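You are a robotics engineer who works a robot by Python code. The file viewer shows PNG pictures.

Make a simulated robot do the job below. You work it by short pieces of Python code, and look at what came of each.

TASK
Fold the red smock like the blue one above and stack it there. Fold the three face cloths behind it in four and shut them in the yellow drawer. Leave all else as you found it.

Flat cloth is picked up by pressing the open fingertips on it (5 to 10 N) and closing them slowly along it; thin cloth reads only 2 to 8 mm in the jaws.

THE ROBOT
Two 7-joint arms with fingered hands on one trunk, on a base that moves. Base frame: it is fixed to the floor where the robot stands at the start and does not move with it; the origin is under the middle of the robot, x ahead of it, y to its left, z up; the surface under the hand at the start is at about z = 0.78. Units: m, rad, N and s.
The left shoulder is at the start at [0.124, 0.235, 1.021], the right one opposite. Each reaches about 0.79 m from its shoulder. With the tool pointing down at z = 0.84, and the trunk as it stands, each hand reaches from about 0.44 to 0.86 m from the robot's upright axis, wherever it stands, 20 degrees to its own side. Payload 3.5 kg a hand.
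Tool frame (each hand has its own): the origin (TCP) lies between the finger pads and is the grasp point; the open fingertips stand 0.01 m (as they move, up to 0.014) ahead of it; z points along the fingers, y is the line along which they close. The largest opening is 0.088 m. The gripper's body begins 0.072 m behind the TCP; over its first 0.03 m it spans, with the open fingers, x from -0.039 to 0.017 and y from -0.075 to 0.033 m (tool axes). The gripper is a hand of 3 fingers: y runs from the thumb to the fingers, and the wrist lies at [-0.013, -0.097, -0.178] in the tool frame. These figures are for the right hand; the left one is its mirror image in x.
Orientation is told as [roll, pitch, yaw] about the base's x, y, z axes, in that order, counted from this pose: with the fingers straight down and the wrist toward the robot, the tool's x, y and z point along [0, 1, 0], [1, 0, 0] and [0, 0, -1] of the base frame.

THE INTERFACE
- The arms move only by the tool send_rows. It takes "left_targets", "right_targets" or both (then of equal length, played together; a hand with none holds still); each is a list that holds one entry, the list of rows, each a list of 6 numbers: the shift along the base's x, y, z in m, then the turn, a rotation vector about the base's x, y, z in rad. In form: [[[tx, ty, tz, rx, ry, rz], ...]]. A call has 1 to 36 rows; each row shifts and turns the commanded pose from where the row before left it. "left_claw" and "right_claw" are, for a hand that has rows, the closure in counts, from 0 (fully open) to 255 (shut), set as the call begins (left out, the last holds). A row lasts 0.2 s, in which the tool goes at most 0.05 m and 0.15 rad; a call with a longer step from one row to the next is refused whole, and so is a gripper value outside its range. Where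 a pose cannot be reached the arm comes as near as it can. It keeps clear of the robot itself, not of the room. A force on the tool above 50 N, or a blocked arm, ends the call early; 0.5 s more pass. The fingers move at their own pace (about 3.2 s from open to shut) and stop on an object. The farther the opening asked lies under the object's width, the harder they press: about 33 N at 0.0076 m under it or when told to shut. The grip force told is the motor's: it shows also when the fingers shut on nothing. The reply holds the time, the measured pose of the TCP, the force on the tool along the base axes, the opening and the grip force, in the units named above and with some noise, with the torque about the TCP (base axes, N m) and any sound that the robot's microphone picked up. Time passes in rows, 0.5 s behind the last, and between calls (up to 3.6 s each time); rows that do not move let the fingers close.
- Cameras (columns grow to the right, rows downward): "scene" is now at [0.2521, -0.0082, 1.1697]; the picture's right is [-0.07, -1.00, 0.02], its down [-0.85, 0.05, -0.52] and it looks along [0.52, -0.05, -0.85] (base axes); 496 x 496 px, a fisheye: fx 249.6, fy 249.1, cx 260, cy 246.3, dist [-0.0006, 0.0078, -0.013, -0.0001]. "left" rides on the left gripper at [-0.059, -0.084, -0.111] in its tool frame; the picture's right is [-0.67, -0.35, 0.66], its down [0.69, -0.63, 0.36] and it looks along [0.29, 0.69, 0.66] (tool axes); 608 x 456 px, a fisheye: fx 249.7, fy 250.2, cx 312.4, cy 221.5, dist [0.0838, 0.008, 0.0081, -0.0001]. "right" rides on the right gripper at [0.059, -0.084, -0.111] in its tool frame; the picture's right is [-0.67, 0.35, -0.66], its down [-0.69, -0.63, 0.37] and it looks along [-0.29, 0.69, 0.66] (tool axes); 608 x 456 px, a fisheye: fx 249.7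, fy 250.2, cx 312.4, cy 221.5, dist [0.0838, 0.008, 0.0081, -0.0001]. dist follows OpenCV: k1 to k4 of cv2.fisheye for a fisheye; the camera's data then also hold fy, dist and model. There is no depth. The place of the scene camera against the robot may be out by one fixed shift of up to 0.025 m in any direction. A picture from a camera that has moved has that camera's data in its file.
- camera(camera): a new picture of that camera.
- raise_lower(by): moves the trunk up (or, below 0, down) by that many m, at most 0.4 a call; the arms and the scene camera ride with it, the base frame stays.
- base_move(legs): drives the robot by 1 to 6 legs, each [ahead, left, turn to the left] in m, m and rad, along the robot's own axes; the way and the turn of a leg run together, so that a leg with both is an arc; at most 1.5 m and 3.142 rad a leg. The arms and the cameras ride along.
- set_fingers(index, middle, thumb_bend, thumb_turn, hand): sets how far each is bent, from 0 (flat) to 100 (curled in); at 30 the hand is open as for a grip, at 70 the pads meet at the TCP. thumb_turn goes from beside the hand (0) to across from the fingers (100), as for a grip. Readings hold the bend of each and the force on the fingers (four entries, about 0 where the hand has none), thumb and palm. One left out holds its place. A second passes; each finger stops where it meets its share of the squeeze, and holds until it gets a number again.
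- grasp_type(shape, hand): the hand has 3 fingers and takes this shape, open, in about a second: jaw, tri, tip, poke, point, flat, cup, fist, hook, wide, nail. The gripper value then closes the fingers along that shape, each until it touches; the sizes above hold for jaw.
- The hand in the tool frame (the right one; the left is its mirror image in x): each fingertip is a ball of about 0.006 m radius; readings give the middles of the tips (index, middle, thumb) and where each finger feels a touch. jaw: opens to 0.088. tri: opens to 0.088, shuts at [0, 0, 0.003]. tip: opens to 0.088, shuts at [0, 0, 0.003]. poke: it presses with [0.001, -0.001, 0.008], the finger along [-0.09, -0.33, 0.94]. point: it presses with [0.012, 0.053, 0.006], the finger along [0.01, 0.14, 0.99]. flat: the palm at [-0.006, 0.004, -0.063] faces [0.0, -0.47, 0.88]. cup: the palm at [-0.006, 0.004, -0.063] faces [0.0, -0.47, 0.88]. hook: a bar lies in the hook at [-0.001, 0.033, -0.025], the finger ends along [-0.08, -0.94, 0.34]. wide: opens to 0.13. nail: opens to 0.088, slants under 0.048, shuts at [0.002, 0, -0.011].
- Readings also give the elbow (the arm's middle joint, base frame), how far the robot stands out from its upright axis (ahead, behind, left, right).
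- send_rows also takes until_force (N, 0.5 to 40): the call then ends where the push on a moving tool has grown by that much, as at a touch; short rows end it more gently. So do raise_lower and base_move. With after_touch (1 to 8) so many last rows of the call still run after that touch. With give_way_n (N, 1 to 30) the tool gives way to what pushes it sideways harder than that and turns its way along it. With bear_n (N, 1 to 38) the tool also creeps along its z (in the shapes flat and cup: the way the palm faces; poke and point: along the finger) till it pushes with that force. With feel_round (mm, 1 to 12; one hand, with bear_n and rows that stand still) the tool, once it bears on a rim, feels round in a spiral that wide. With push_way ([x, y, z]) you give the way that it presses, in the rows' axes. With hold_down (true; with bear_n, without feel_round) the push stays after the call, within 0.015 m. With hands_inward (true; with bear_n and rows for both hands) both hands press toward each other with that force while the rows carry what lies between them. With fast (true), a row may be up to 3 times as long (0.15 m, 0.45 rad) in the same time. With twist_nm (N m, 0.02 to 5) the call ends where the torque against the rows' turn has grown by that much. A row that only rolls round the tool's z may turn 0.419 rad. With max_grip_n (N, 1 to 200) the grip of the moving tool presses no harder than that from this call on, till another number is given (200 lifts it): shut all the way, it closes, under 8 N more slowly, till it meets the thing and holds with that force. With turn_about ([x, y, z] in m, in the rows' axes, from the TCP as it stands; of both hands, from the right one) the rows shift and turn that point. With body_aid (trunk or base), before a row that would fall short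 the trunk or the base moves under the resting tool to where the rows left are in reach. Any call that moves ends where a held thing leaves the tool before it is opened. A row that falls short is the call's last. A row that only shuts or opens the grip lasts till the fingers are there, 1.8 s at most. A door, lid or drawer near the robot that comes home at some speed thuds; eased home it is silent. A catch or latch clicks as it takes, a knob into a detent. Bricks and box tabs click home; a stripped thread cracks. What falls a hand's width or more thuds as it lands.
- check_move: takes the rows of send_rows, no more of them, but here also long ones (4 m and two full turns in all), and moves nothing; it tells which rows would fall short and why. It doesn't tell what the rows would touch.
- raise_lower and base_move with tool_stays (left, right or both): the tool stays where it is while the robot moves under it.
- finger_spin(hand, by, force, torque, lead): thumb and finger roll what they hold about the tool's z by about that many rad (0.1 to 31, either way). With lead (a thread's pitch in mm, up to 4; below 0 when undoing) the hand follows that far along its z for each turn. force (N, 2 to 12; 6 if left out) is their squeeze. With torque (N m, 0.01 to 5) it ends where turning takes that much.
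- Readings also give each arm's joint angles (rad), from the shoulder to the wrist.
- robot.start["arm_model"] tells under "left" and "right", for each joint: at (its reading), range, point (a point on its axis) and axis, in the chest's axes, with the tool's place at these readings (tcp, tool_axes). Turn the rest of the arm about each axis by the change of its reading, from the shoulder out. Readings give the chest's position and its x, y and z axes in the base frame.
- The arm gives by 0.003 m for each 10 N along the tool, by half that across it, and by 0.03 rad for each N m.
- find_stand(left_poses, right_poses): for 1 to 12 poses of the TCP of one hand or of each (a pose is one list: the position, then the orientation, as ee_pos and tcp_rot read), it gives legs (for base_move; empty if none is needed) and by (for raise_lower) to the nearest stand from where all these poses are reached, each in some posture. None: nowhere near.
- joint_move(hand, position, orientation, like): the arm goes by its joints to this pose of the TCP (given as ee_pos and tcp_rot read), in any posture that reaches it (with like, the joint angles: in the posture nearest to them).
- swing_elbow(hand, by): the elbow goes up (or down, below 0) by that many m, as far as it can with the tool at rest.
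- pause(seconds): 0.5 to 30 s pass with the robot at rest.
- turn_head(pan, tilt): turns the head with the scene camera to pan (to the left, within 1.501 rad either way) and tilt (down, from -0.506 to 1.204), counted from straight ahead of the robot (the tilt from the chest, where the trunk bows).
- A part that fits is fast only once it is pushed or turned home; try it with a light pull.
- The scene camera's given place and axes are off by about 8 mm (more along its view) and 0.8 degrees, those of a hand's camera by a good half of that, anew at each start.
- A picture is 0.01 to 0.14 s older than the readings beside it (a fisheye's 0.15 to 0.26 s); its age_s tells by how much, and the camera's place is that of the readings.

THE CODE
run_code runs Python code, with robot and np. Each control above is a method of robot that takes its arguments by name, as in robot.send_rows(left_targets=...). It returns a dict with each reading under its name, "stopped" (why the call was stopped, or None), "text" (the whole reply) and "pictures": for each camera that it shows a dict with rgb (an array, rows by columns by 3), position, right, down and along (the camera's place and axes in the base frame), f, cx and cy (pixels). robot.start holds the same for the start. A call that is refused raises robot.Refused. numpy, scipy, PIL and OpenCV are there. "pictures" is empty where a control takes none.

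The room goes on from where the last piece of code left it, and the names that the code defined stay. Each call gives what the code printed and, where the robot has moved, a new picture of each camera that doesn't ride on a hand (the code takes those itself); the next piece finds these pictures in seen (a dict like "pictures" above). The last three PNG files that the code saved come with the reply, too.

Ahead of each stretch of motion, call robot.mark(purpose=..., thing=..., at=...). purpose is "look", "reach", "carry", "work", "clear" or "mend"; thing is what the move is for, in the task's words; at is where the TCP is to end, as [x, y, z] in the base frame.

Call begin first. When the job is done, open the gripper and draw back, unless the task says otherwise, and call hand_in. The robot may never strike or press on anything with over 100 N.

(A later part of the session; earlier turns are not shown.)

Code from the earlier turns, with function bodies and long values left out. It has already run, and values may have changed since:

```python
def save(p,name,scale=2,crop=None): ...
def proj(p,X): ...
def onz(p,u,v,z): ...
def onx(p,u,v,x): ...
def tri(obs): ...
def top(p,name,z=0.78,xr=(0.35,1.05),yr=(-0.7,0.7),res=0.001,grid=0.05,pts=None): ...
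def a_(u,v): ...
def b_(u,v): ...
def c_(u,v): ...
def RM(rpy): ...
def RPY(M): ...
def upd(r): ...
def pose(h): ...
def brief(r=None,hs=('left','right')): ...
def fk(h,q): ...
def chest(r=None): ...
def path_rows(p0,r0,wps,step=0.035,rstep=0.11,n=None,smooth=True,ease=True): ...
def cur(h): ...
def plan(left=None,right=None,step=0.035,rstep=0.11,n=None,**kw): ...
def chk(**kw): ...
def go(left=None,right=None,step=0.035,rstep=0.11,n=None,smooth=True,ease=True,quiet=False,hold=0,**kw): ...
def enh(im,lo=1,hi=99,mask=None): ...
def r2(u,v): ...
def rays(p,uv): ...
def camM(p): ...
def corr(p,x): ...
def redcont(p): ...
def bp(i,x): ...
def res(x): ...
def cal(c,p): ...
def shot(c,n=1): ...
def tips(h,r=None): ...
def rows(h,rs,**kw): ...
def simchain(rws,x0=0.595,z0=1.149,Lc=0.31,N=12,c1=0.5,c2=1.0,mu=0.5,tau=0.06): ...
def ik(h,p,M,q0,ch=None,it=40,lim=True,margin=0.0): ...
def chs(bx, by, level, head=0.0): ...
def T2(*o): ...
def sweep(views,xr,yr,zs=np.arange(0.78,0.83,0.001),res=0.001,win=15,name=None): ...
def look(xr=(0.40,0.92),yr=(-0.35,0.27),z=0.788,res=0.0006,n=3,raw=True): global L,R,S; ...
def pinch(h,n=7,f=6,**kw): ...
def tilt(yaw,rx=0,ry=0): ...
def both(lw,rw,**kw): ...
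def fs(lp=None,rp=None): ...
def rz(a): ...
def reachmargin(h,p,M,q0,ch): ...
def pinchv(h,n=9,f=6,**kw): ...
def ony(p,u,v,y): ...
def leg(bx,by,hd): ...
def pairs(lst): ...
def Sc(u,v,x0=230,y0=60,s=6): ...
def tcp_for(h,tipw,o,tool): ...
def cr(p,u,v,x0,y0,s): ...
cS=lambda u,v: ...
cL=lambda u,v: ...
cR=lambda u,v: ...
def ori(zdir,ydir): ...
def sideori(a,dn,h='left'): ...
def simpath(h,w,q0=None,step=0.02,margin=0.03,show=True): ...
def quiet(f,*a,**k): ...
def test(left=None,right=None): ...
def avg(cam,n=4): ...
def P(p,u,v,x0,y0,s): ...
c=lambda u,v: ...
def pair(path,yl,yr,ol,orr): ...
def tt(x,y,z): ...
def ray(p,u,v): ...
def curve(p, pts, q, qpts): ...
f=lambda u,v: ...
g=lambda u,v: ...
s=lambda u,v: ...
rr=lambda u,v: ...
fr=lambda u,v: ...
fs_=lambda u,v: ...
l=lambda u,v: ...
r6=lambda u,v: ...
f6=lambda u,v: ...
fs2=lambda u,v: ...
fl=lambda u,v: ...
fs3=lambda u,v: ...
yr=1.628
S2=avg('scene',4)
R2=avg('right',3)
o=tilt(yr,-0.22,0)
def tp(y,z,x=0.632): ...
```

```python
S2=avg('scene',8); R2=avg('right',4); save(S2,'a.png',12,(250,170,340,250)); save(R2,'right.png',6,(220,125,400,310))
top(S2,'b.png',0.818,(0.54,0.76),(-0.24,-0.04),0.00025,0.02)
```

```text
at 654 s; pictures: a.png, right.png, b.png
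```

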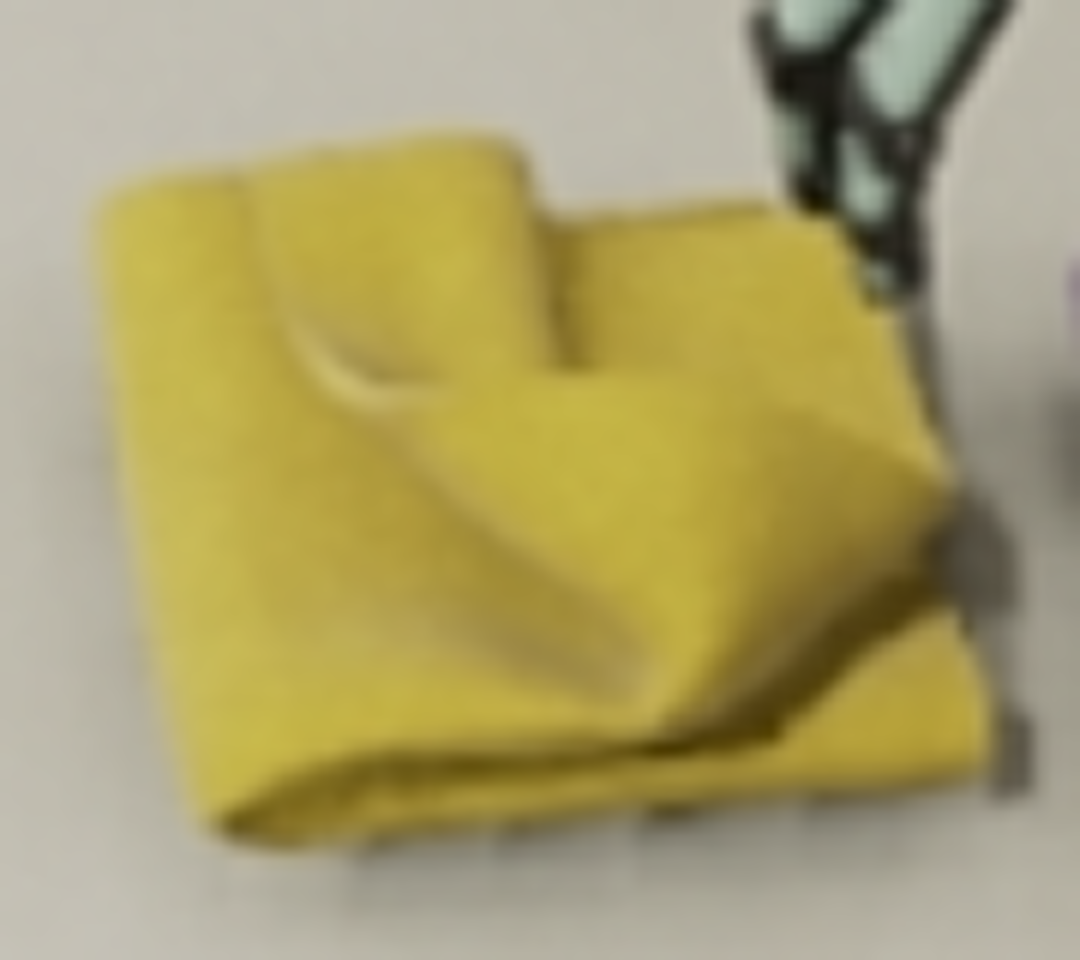

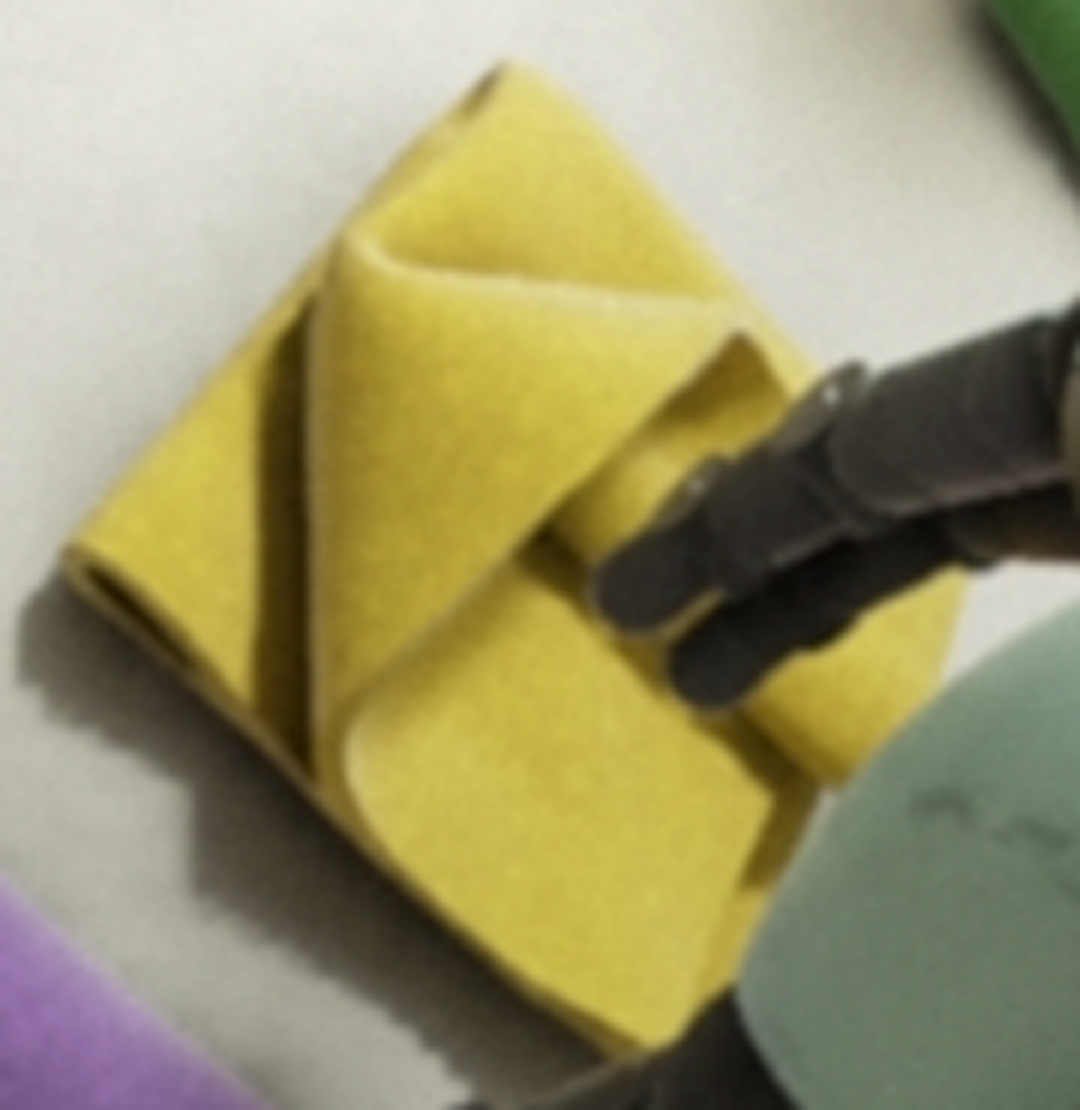

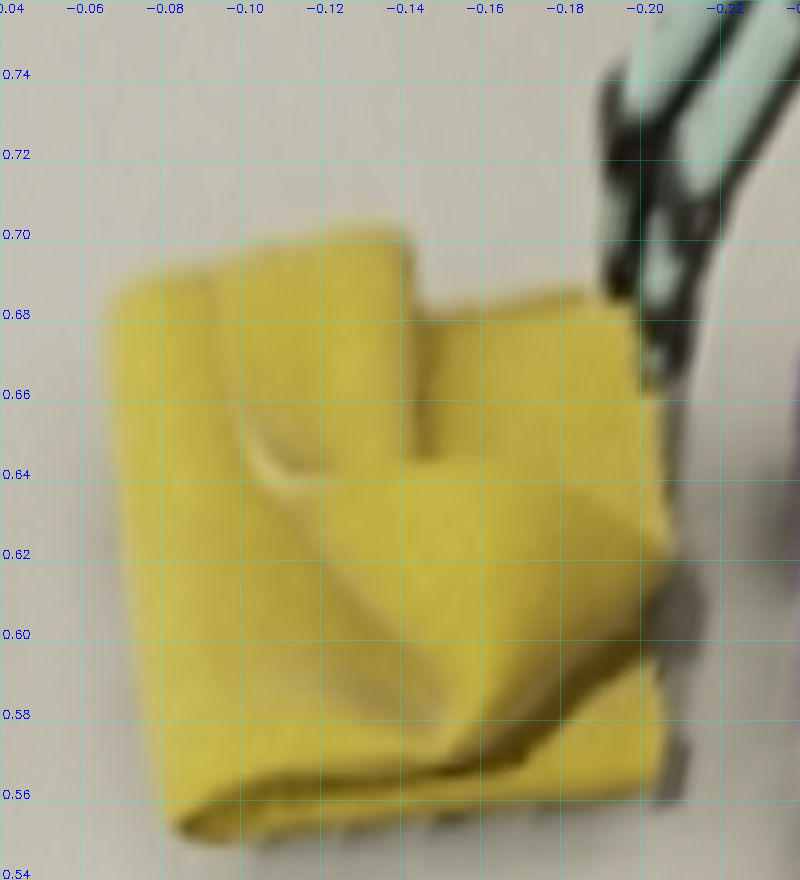

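```python
robot.mark(purpose='mend',thing='yellow face cloth',at=[0.688,-0.225,0.868])
r=go(right=[tp(-0.11,0.855,0.668),tp(-0.076,0.83,0.678)],step=0.025,quiet=True)
r=go(right=[tp(-0.076,0.812,0.678),tp(-0.083,0.804,0.678),tp(-0.104,0.805,0.678),tp(-0.12,0.818,0.68),tp(-0.143,0.831,0.682),tp(-0.172,0.829,0.685),tp(-0.195,0.83,0.687),tp(-0.20,0.858,0.685)],step=0.012)
look((0.5,0.8),(-0.3,0.1),0.785,res=0.0004)
```

```text
t 659.4 stopped None base [0.0582, -0.0575, -0.003] trunk [-0.129, 0.325]
  right [0.6856, -0.2393, 0.87] [0.016, 0.216, 1.63] F [0.6, 1.4, -0.7] w 0.0672 g 0.0 ff [0.1, 0.1, 0.1, 0.0, 0.0, 0.1] elb [0.447, -0.421, 1.014] q [1.518, 0.829, -0.838, 1.138, 2.313, -1.923, -0.398]
  > right joints allow a turn about the tool's z of: [3.316, -0.698]
  > stops so far: 1
at 659 s; pictures: scene, a.png, left.png, right.png
```

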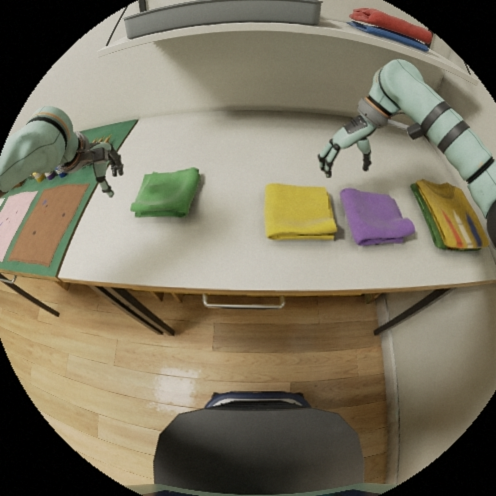

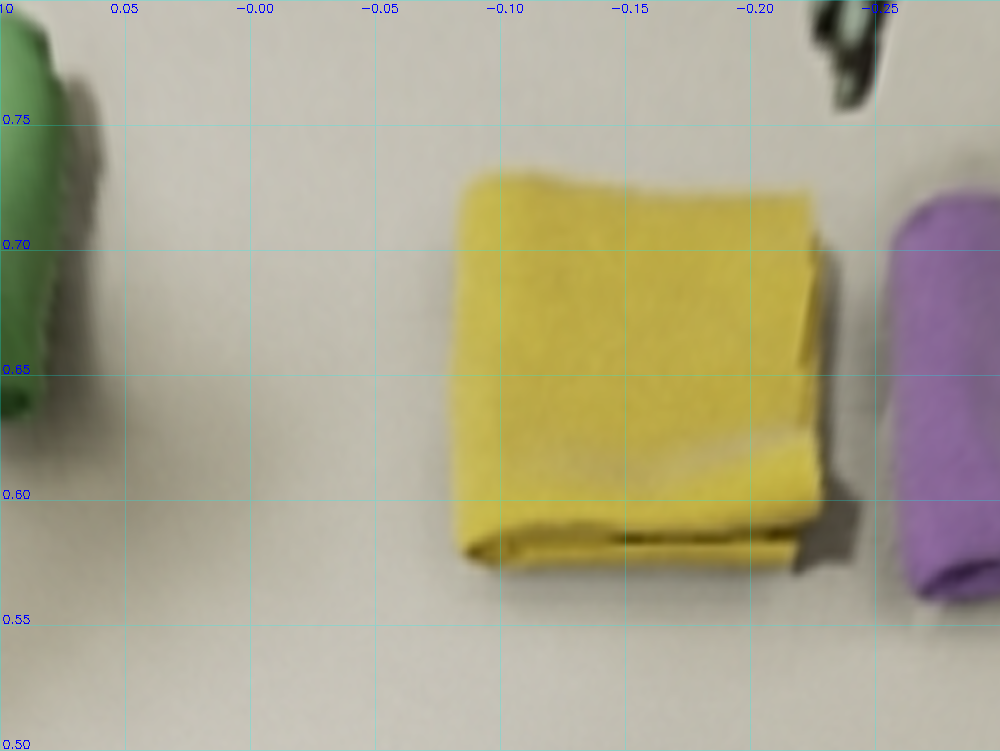

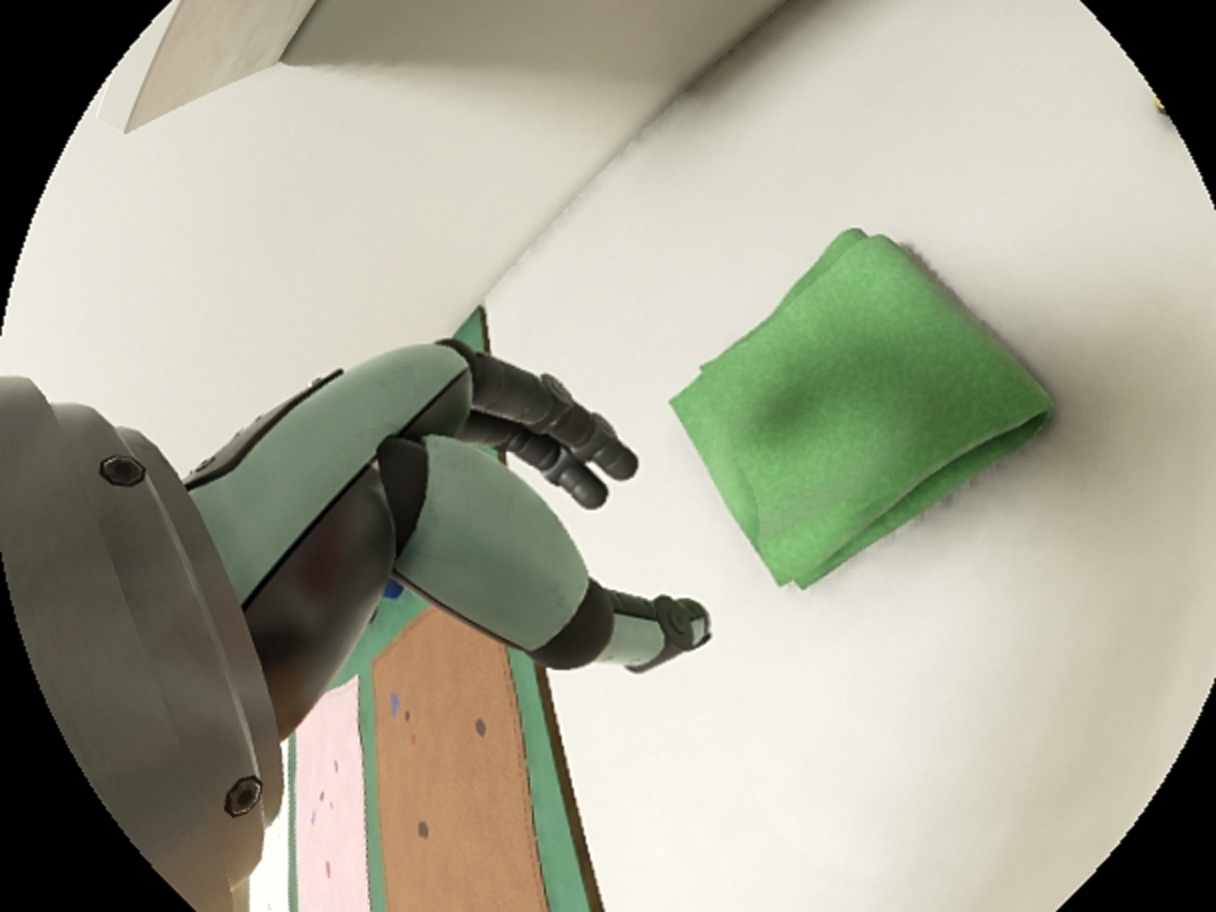

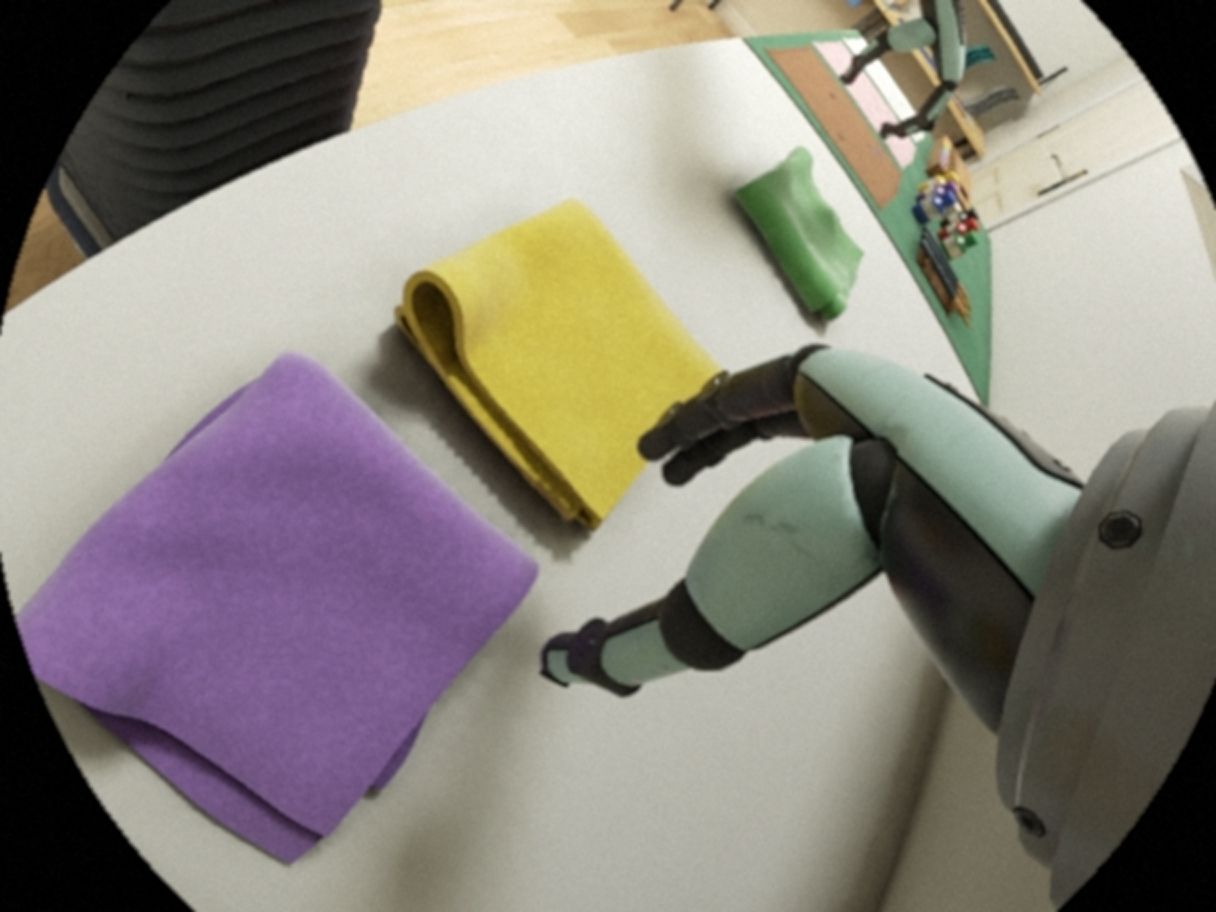

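```python
print(r['text'][:2500]); print([k for k in r.keys()])
```

```text
time: 659.4
left_ee_pos: [0.6407, 0.2191, 0.8891]
left_tcp_rot: [0.003, 0.007, 0.103]
left_ft_force: [0.1, 0.5, -1.5]
left_wrist_torque: [0.06, -0.02, -0.05]
left_width: 0.0452
left_grip_force: 0.2
left_shape: jaw
left_bend: [49.0, 49.0, 50.0, 100.0]
left_finger forces: [0.0, 0.1, 0.0, 0.0, 0.1, 0.0]
left_fingertips: [[-0.0052, 0.0288, 0.0018], [0.0102, 0.0287, 0.0032], [-0.0002, -0.0299, 0.0031]]
left_joint angles: [1.564, 1.463, -1.208, 1.993, 1.513, -1.389, 1.536]
left_elbow: [0.339, 0.426, 1.091]
right_ee_pos: [0.6856, -0.2393, 0.87]
right_tcp_rot: [0.016, 0.216, 1.63]
right_ft_force: [0.6, 1.4, -0.7]
right_wrist_torque: [-0.16, -0.06, 0.06]
right_width: 0.0672
right_grip_force: 0.0
right_shape: jaw
right_bend: [39.0, 39.0, 40.0, 99.0]
right_finger forces: [0.1, 0.1, 0.1, 0.0, 0.0, 0.1]
right_fingertips: [[0.0056, 0.04, 0.0031], [-0.0091, 0.0405, 0.0038], [0.0003, -0.0397, 0.0031]]
right_joint angles: [1.518, 0.829, -0.838, 1.138, 2.313, -1.923, -0.398]
right_elbow: [0.447, -0.421, 1.014]
right joints allow a turn about the tool's z of: [3.316, -0.698]
trunk travel left (down, up): [-0.129, 0.325]
robot x, y, heading: [0.0582, -0.0575, -0.003]
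stands out: [0.7, 0.25, 0.56, 0.44]
chest position: [0.1169, -0.059, 1.0432]
chest axes: [[0.9602, -0.0024, -0.2793], [0.0023, 1.0, -0.0004], [0.2793, -0.0003, 0.9602]]
head pan, tilt: [0.002, 0.723]
stops so far: 1
['stopped', 'text', 'time', 'left_ee_pos', 'left_tcp_rot', 'left_ft_force', 'left_wrist_torque', 'left_width', 'left_grip_force', 'left_shape', 'left_bend', 'left_finger forces', 'left_fingertips', 'left_joint angles', 'left_elbow', 'right_ee_pos', 'right_tcp_rot', 'right_ft_force', 'right_wrist_torque', 'right_width', 'right_grip_force', 'right_shape', 'right_bend', 'right_finger forces', 'right_fingertips', 'right_joint angles', 'right_elbow', "right joints allow a turn about the tool's z of", 'trunk travel left (down, up)', 'robot x, y, heading', 'stands out', 'chest position', 'chest axes', 'head pan, tilt', 'stops so far', 'pictures']
at 659 s; pictures: none, as the robot has not moved
```

```python
robot.mark(purpose='reach',thing='yellow drawer',at=[0.36,0.25,0.89])
r=robot.base_move(legs=[leg(-0.22,-0.03,0)]); upd(r); brief()
S2=avg('scene',6); L2=avg('left',3); R2=avg('right',3); save(S2,'a.png',2); save(L2,'left.png',2); save(R2,'right.png',2)
```

```text
t 661.7 stopped None base [-0.2192, -0.0326, 0.001] trunk [-0.129, 0.325]
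  left [0.3562, 0.2477, 0.8904] [0.002, 0.003, 0.098] F [0.9, 0.6, -1.2] w 0.0452 g 0.1 ff [0.1, 0.1, 0.0, 0.1, 0.0, 0.0] elb [0.054, 0.454, 1.091] q [1.56, 1.468, -1.204, 1.997, 1.511, -1.379, 1.524]
  right [0.4028, -0.2105, 0.8708] [0.01, 0.218, 1.634] F [1.4, -0.8, -0.5] w 0.0672 g 0.2 ff [0.0, 0.1, 0.0, 0.0, 0.0, 0.1] elb [0.165, -0.394, 1.014] q [1.517, 0.831, -0.836, 1.143, 2.307, -1.92, -0.398]
  > stops so far: 1
at 662 s; pictures: scene, a.png, left.png, right.png
```

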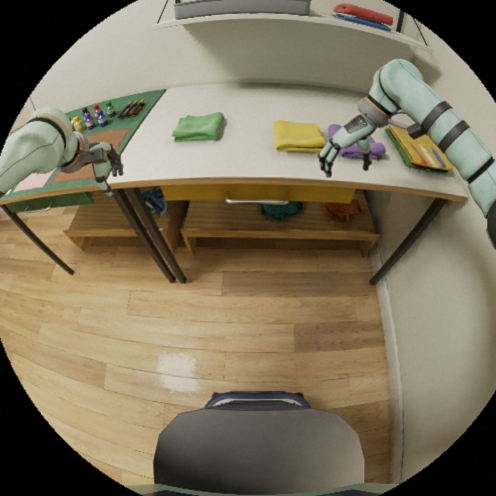

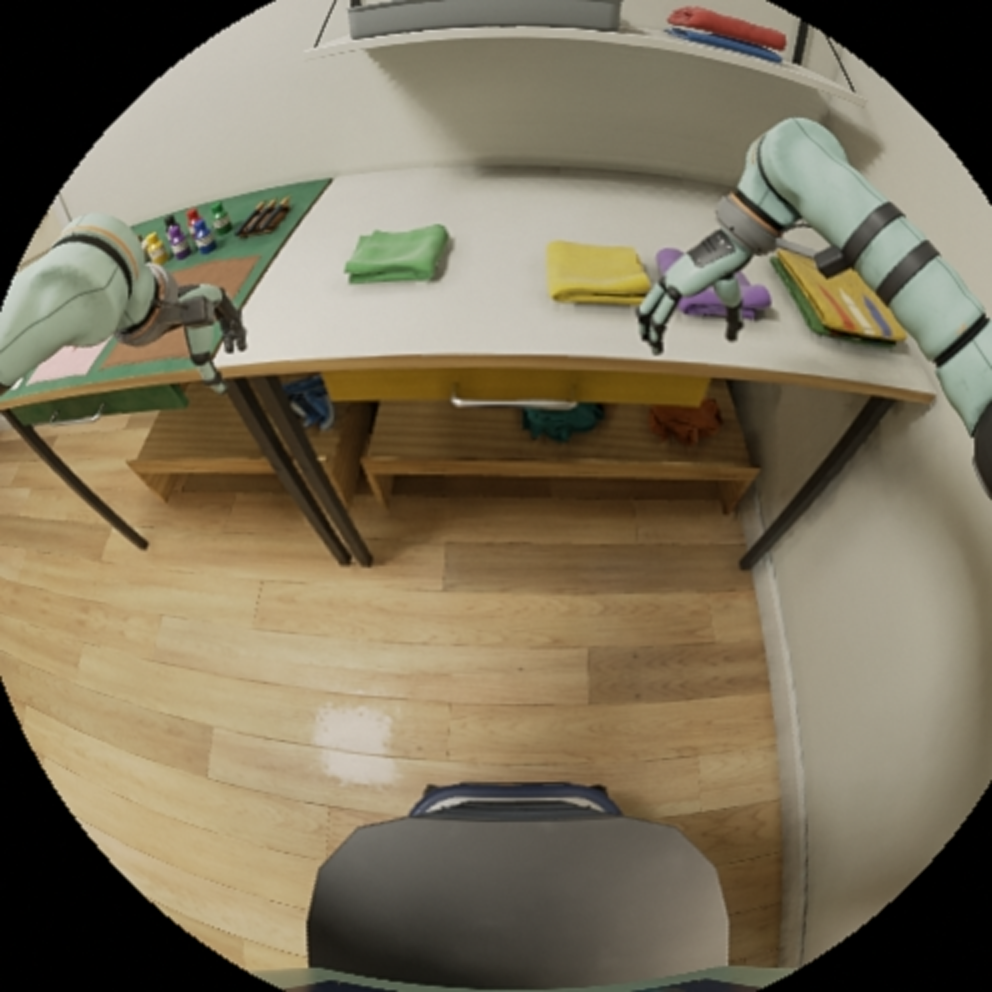

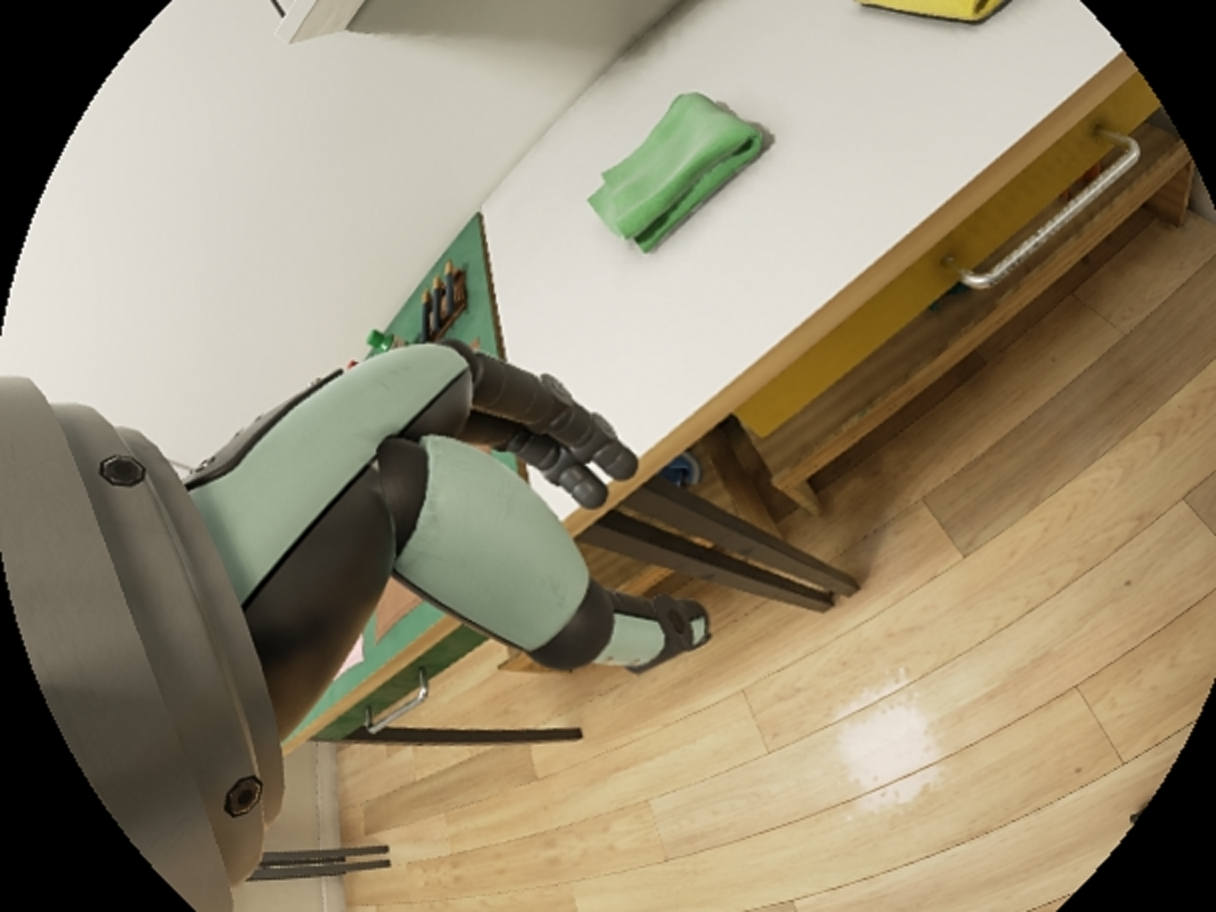

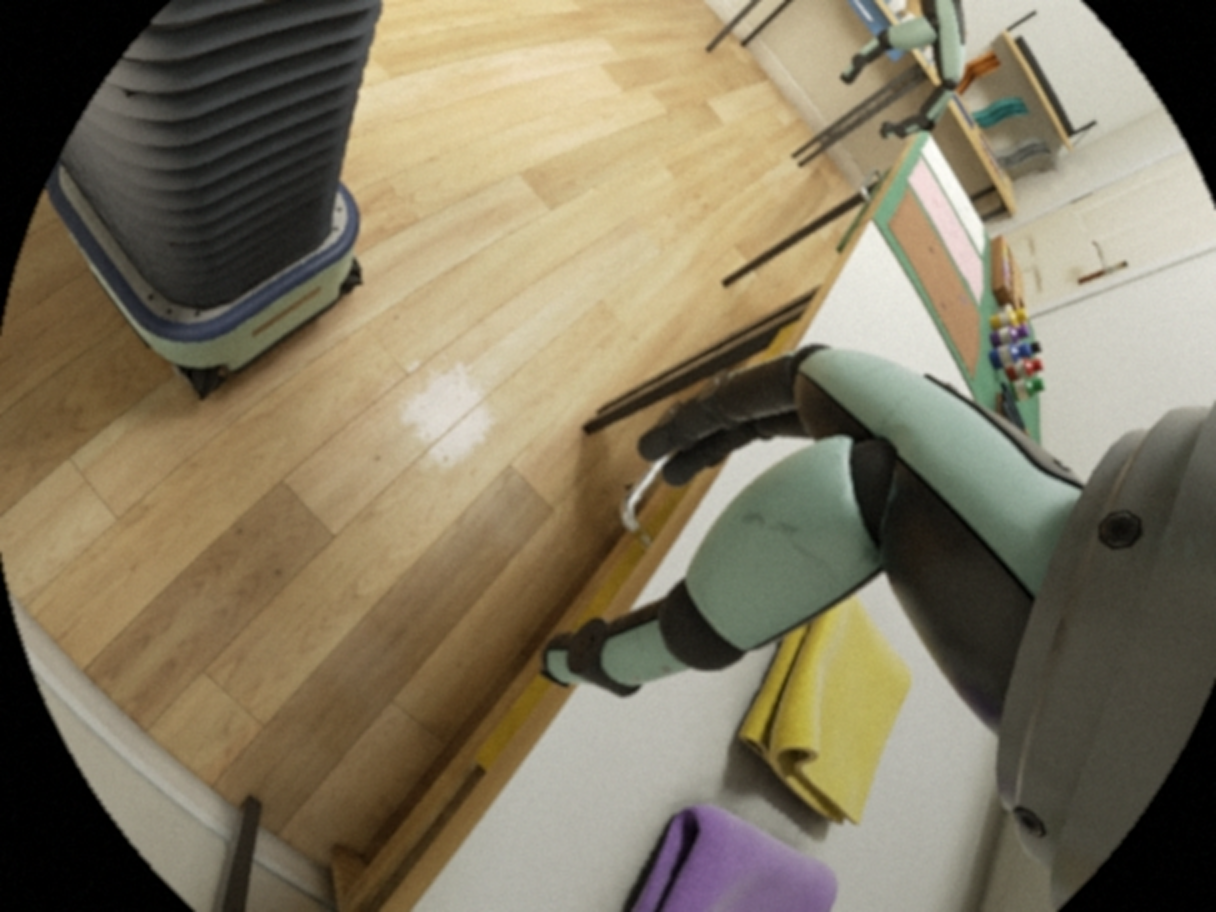

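```python
print(T2((S2,457,403,2),(L2,975,283,2)))
print(T2((S2,572,405,2),(L2,1133,152,2),(R2,628,518,2)))
print(T2((S2,457,388,2),(L2,950,262,2)))
print(T2((S2,573,388,2),(L2,1100,130,2)))
print(T2((S2,330,400,2),(L2,763,437,2)))
print(T2((S2,703,405,2),(R2,483,770,2)))
save(S2,'a.png',2); save(L2,'left.png',2); save(R2,'right.png',2)
```

```text
(array([0.4792, 0.0404, 0.691 ]), array([0.0013, 0.0013]))
(array([ 0.4728, -0.1131,  0.6981]), array([0.0041, 0.0038, 0.0073]))
(array([0.5017, 0.0416, 0.6974]), array([0.0016, 0.0016]))
(array([ 0.4973, -0.1158,  0.7018]), array([0.0015, 0.0015]))
(array([0.503 , 0.2314, 0.6791]), array([0.001, 0.001]))
(array([ 0.5119, -0.3116,  0.6652]), array([0.0073, 0.0073]))
at 662 s; pictures: a.png, left.png, right.png
```

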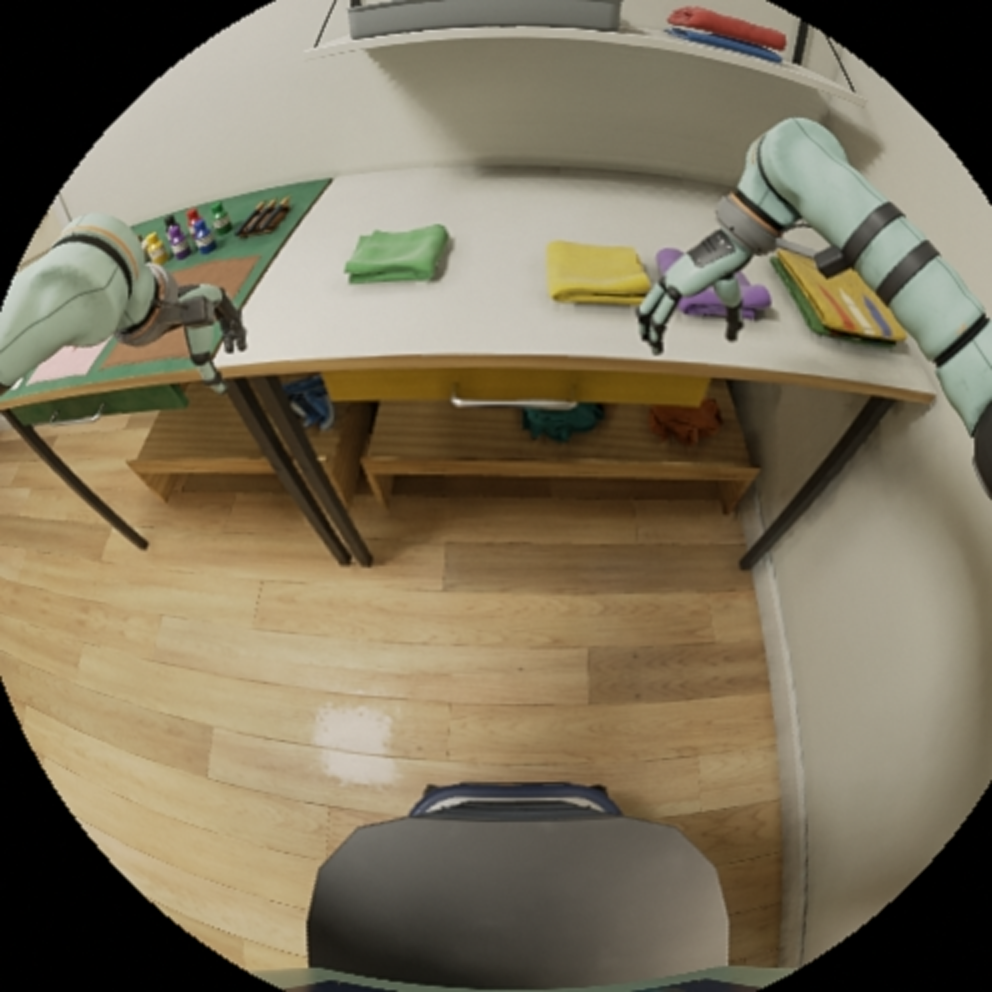

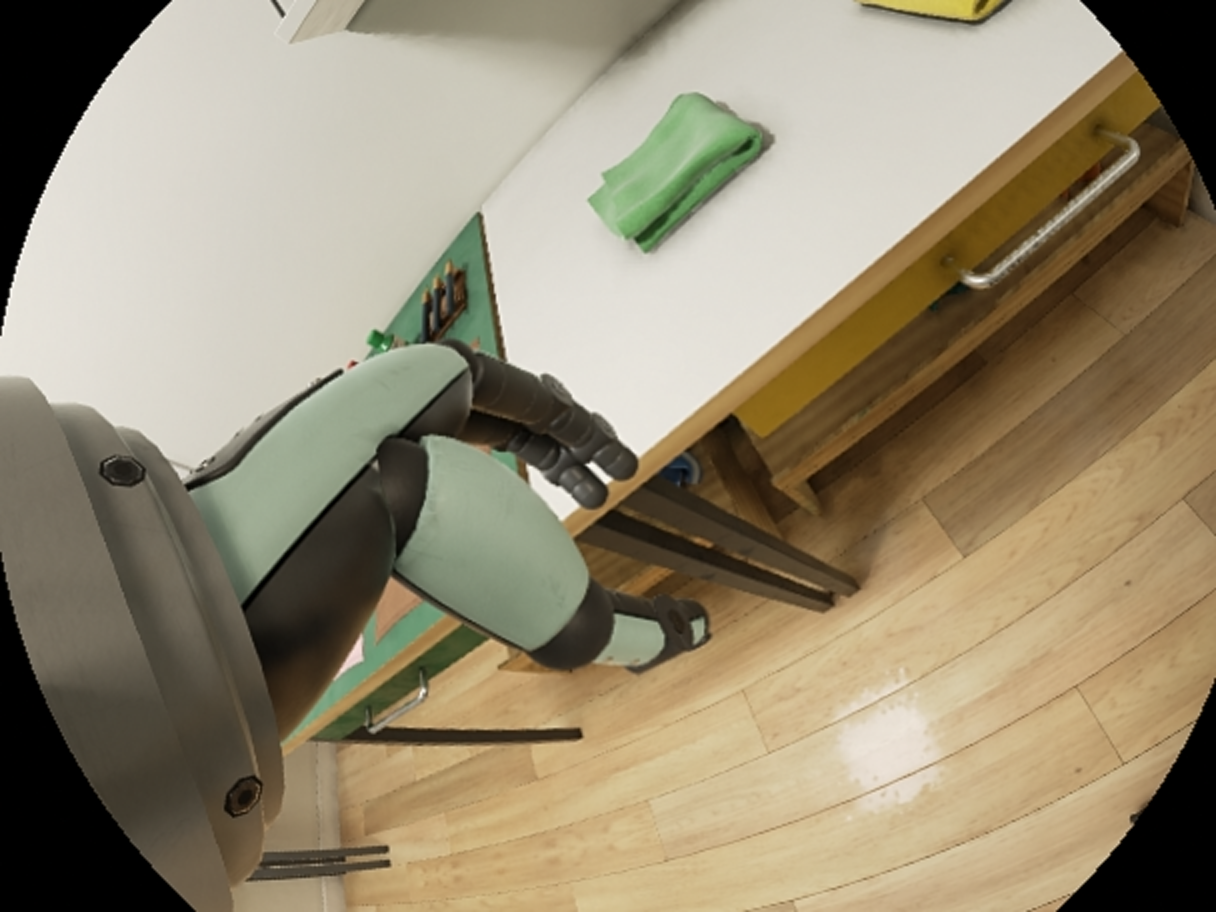

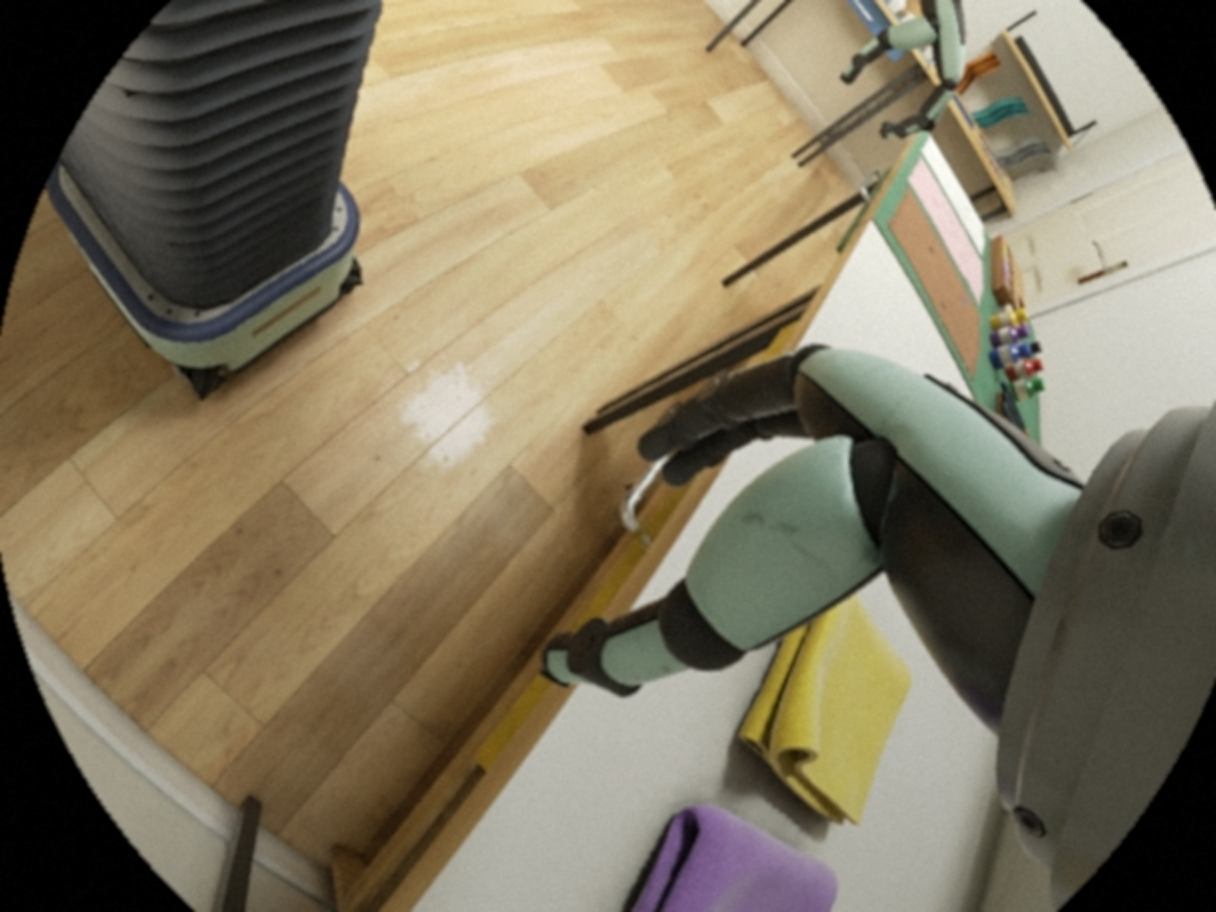

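```python
save(S2,'a.png',5,crop=(150,160,370,230)); save(L2,'left.png',4,crop=(340,10,608,240)); save(R2,'right.png',4,crop=(220,160,420,400))
for p in (S2,L2,R2): print(p['position'])
```

```text
[ 0.0228687  -0.03813241  1.18443509]
[0.28140785 0.17773947 1.00693672]
[ 0.35268506 -0.27567546  1.00083602]
at 662 s; pictures: a.png, left.png, right.png
```

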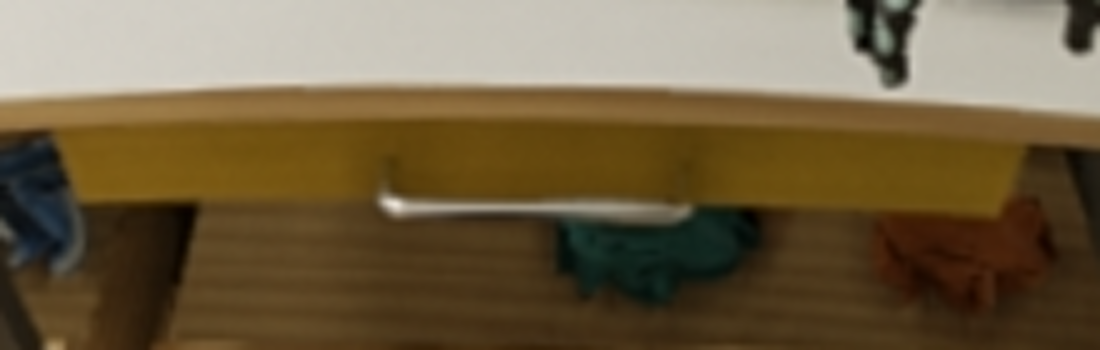

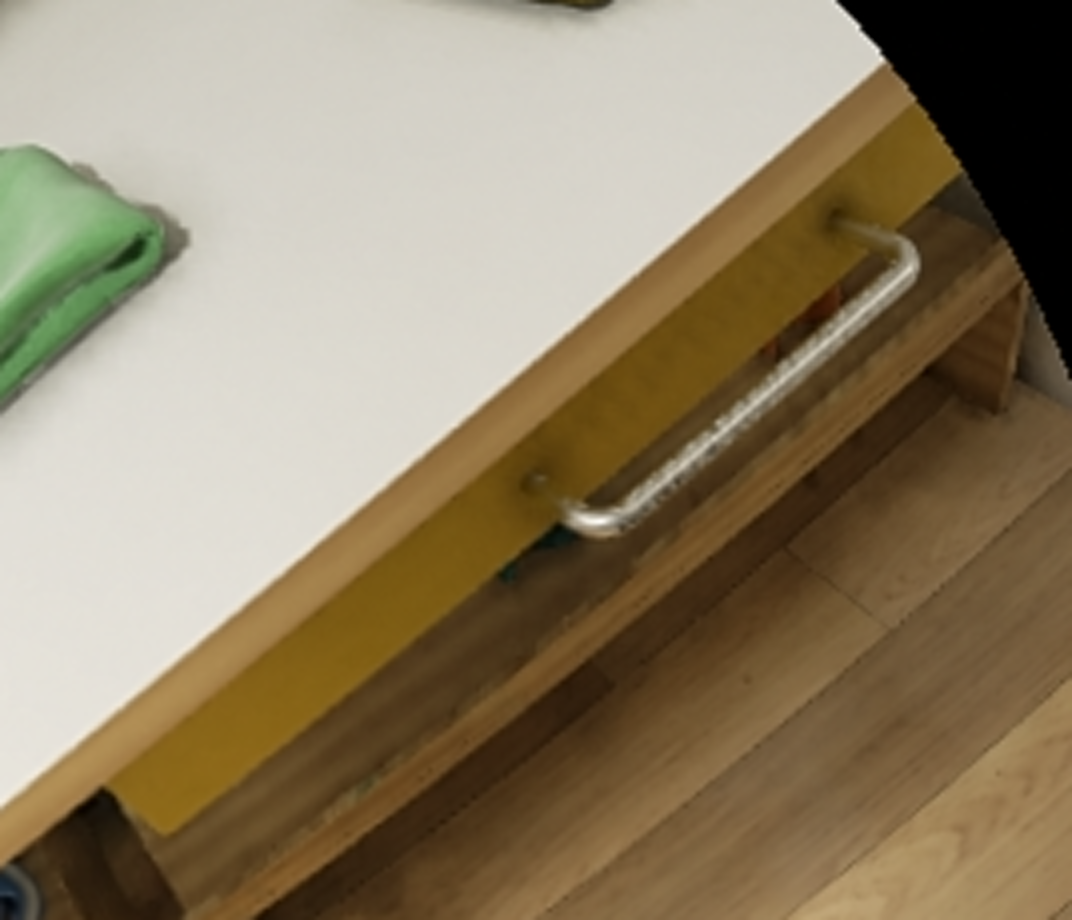

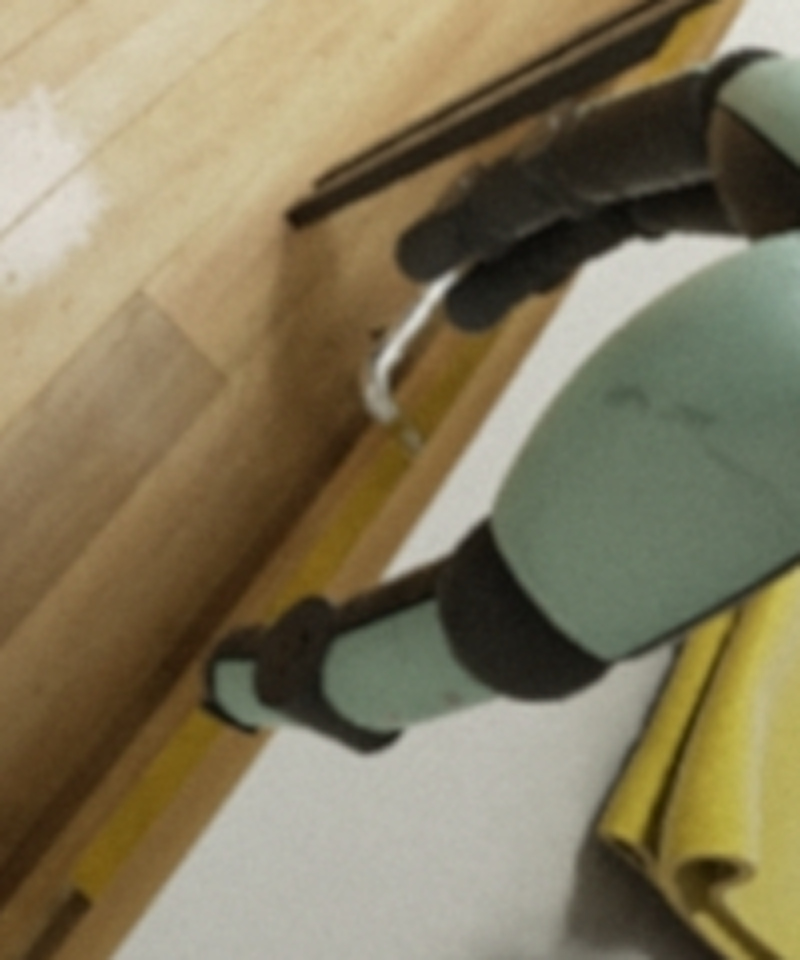

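```python
pL=lambda u,v:P(L2,u,v,340,10,4); pR=lambda u,v:P(R2,u,v,220,160,4); pS=lambda u,v:P(S2,u,v,150,160,5)
print('right foot',T2(pL(836,217),pR(414,444)),T2(pL(836,217),pR(414,444),pS(686,165)))
print('right bend',T2(pL(908,258),pR(376,392)),T2(pL(908,258),pR(376,392),pS(680,212)))
print('left foot',T2(pL(536,483),pS(390,162)))
print('left bend',T2(pL(598,522),pS(392,207)))
print('front LL',T2(pL(168,836),pS(82,202)))
print('front LR',T2(pR(90,895),pS(1000,216)))
for z in (0.69,0.70,0.71):
    print(z,[onz(*q[:3],z).round(3) for q in (pL(640,497),pL(750,410),pL(870,305),pR(400,345),pR(440,290),pS(450,208),pS(620,208))])
print('table edge',[onz(*q[:3],0.781).round(3) for q in (pL(0,803),pL(500,391),pL(880,65),pR(110,958),pR(550,310),pS(100,95),pS(550,87),pS(1000,104))])
print('under edge z .756',[onz(*q[:3],0.756).round(3) for q in (pL(108,785),pL(500,457),pL(915,102),pS(550,120))])
```

```text
right foot (array([ 0.5007, -0.116 ,  0.7038]), array([0.0013, 0.0013])) (array([ 0.5003, -0.1169,  0.7026]), array([0.0002, 0.0025, 0.0024]))
right bend (array([ 0.4726, -0.1135,  0.7032]), array([0.0051, 0.0051])) (array([ 0.4715, -0.1134,  0.7002]), array([0.0033, 0.0074, 0.0048]))
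left foot (array([0.5024, 0.0425, 0.7   ]), array([0.0001, 0.0001]))
left bend (array([0.4751, 0.0393, 0.6949]), array([0.0014, 0.0014]))
front LL (array([0.511 , 0.2327, 0.6661]), array([0.0002, 0.0002]))
front LR (array([ 0.5161, -0.3106,  0.6569]), array([0.0079, 0.0079]))
0.69 [array([0.476, 0.019, 0.69 ]), array([ 0.473, -0.033,  0.69 ]), array([ 0.471, -0.097,  0.69 ]), array([ 0.48 , -0.083,  0.69 ]), array([ 0.481, -0.051,  0.69 ]), array([0.477, 0.009, 0.69 ]), array([ 0.477, -0.082,  0.69 ])]
0.7 [array([0.47 , 0.024, 0.7  ]), array([ 0.467, -0.026,  0.7  ]), array([ 0.465, -0.089,  0.7  ]), array([ 0.476, -0.089,  0.7  ]), array([ 0.476, -0.058,  0.7  ]), array([0.467, 0.008, 0.7  ]), array([ 0.467, -0.081,  0.7  ])]
0.71 [array([0.464, 0.029, 0.71 ]), array([ 0.461, -0.02 ,  0.71 ]), array([ 0.459, -0.08 ,  0.71 ]), array([ 0.472, -0.095,  0.71 ]), array([ 0.472, -0.065,  0.71 ]), array([0.458, 0.007, 0.71 ]), array([ 0.458, -0.08 ,  0.71 ])]
table edge [array([0.482, 0.252, 0.781]), array([0.476, 0.061, 0.781]), array([ 0.473, -0.104,  0.781]), array([ 0.474, -0.304,  0.781]), array([ 0.477, -0.09 ,  0.781]), array([0.477, 0.181, 0.781]), array([ 0.472, -0.044,  0.781]), array([ 0.472, -0.269,  0.781])]
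under edge z .756 [array([0.48 , 0.225, 0.756]), array([0.478, 0.067, 0.756]), array([ 0.474, -0.124,  0.756]), array([ 0.476, -0.044,  0.756])]
at 662 s; pictures: none, as the robot has not moved
```

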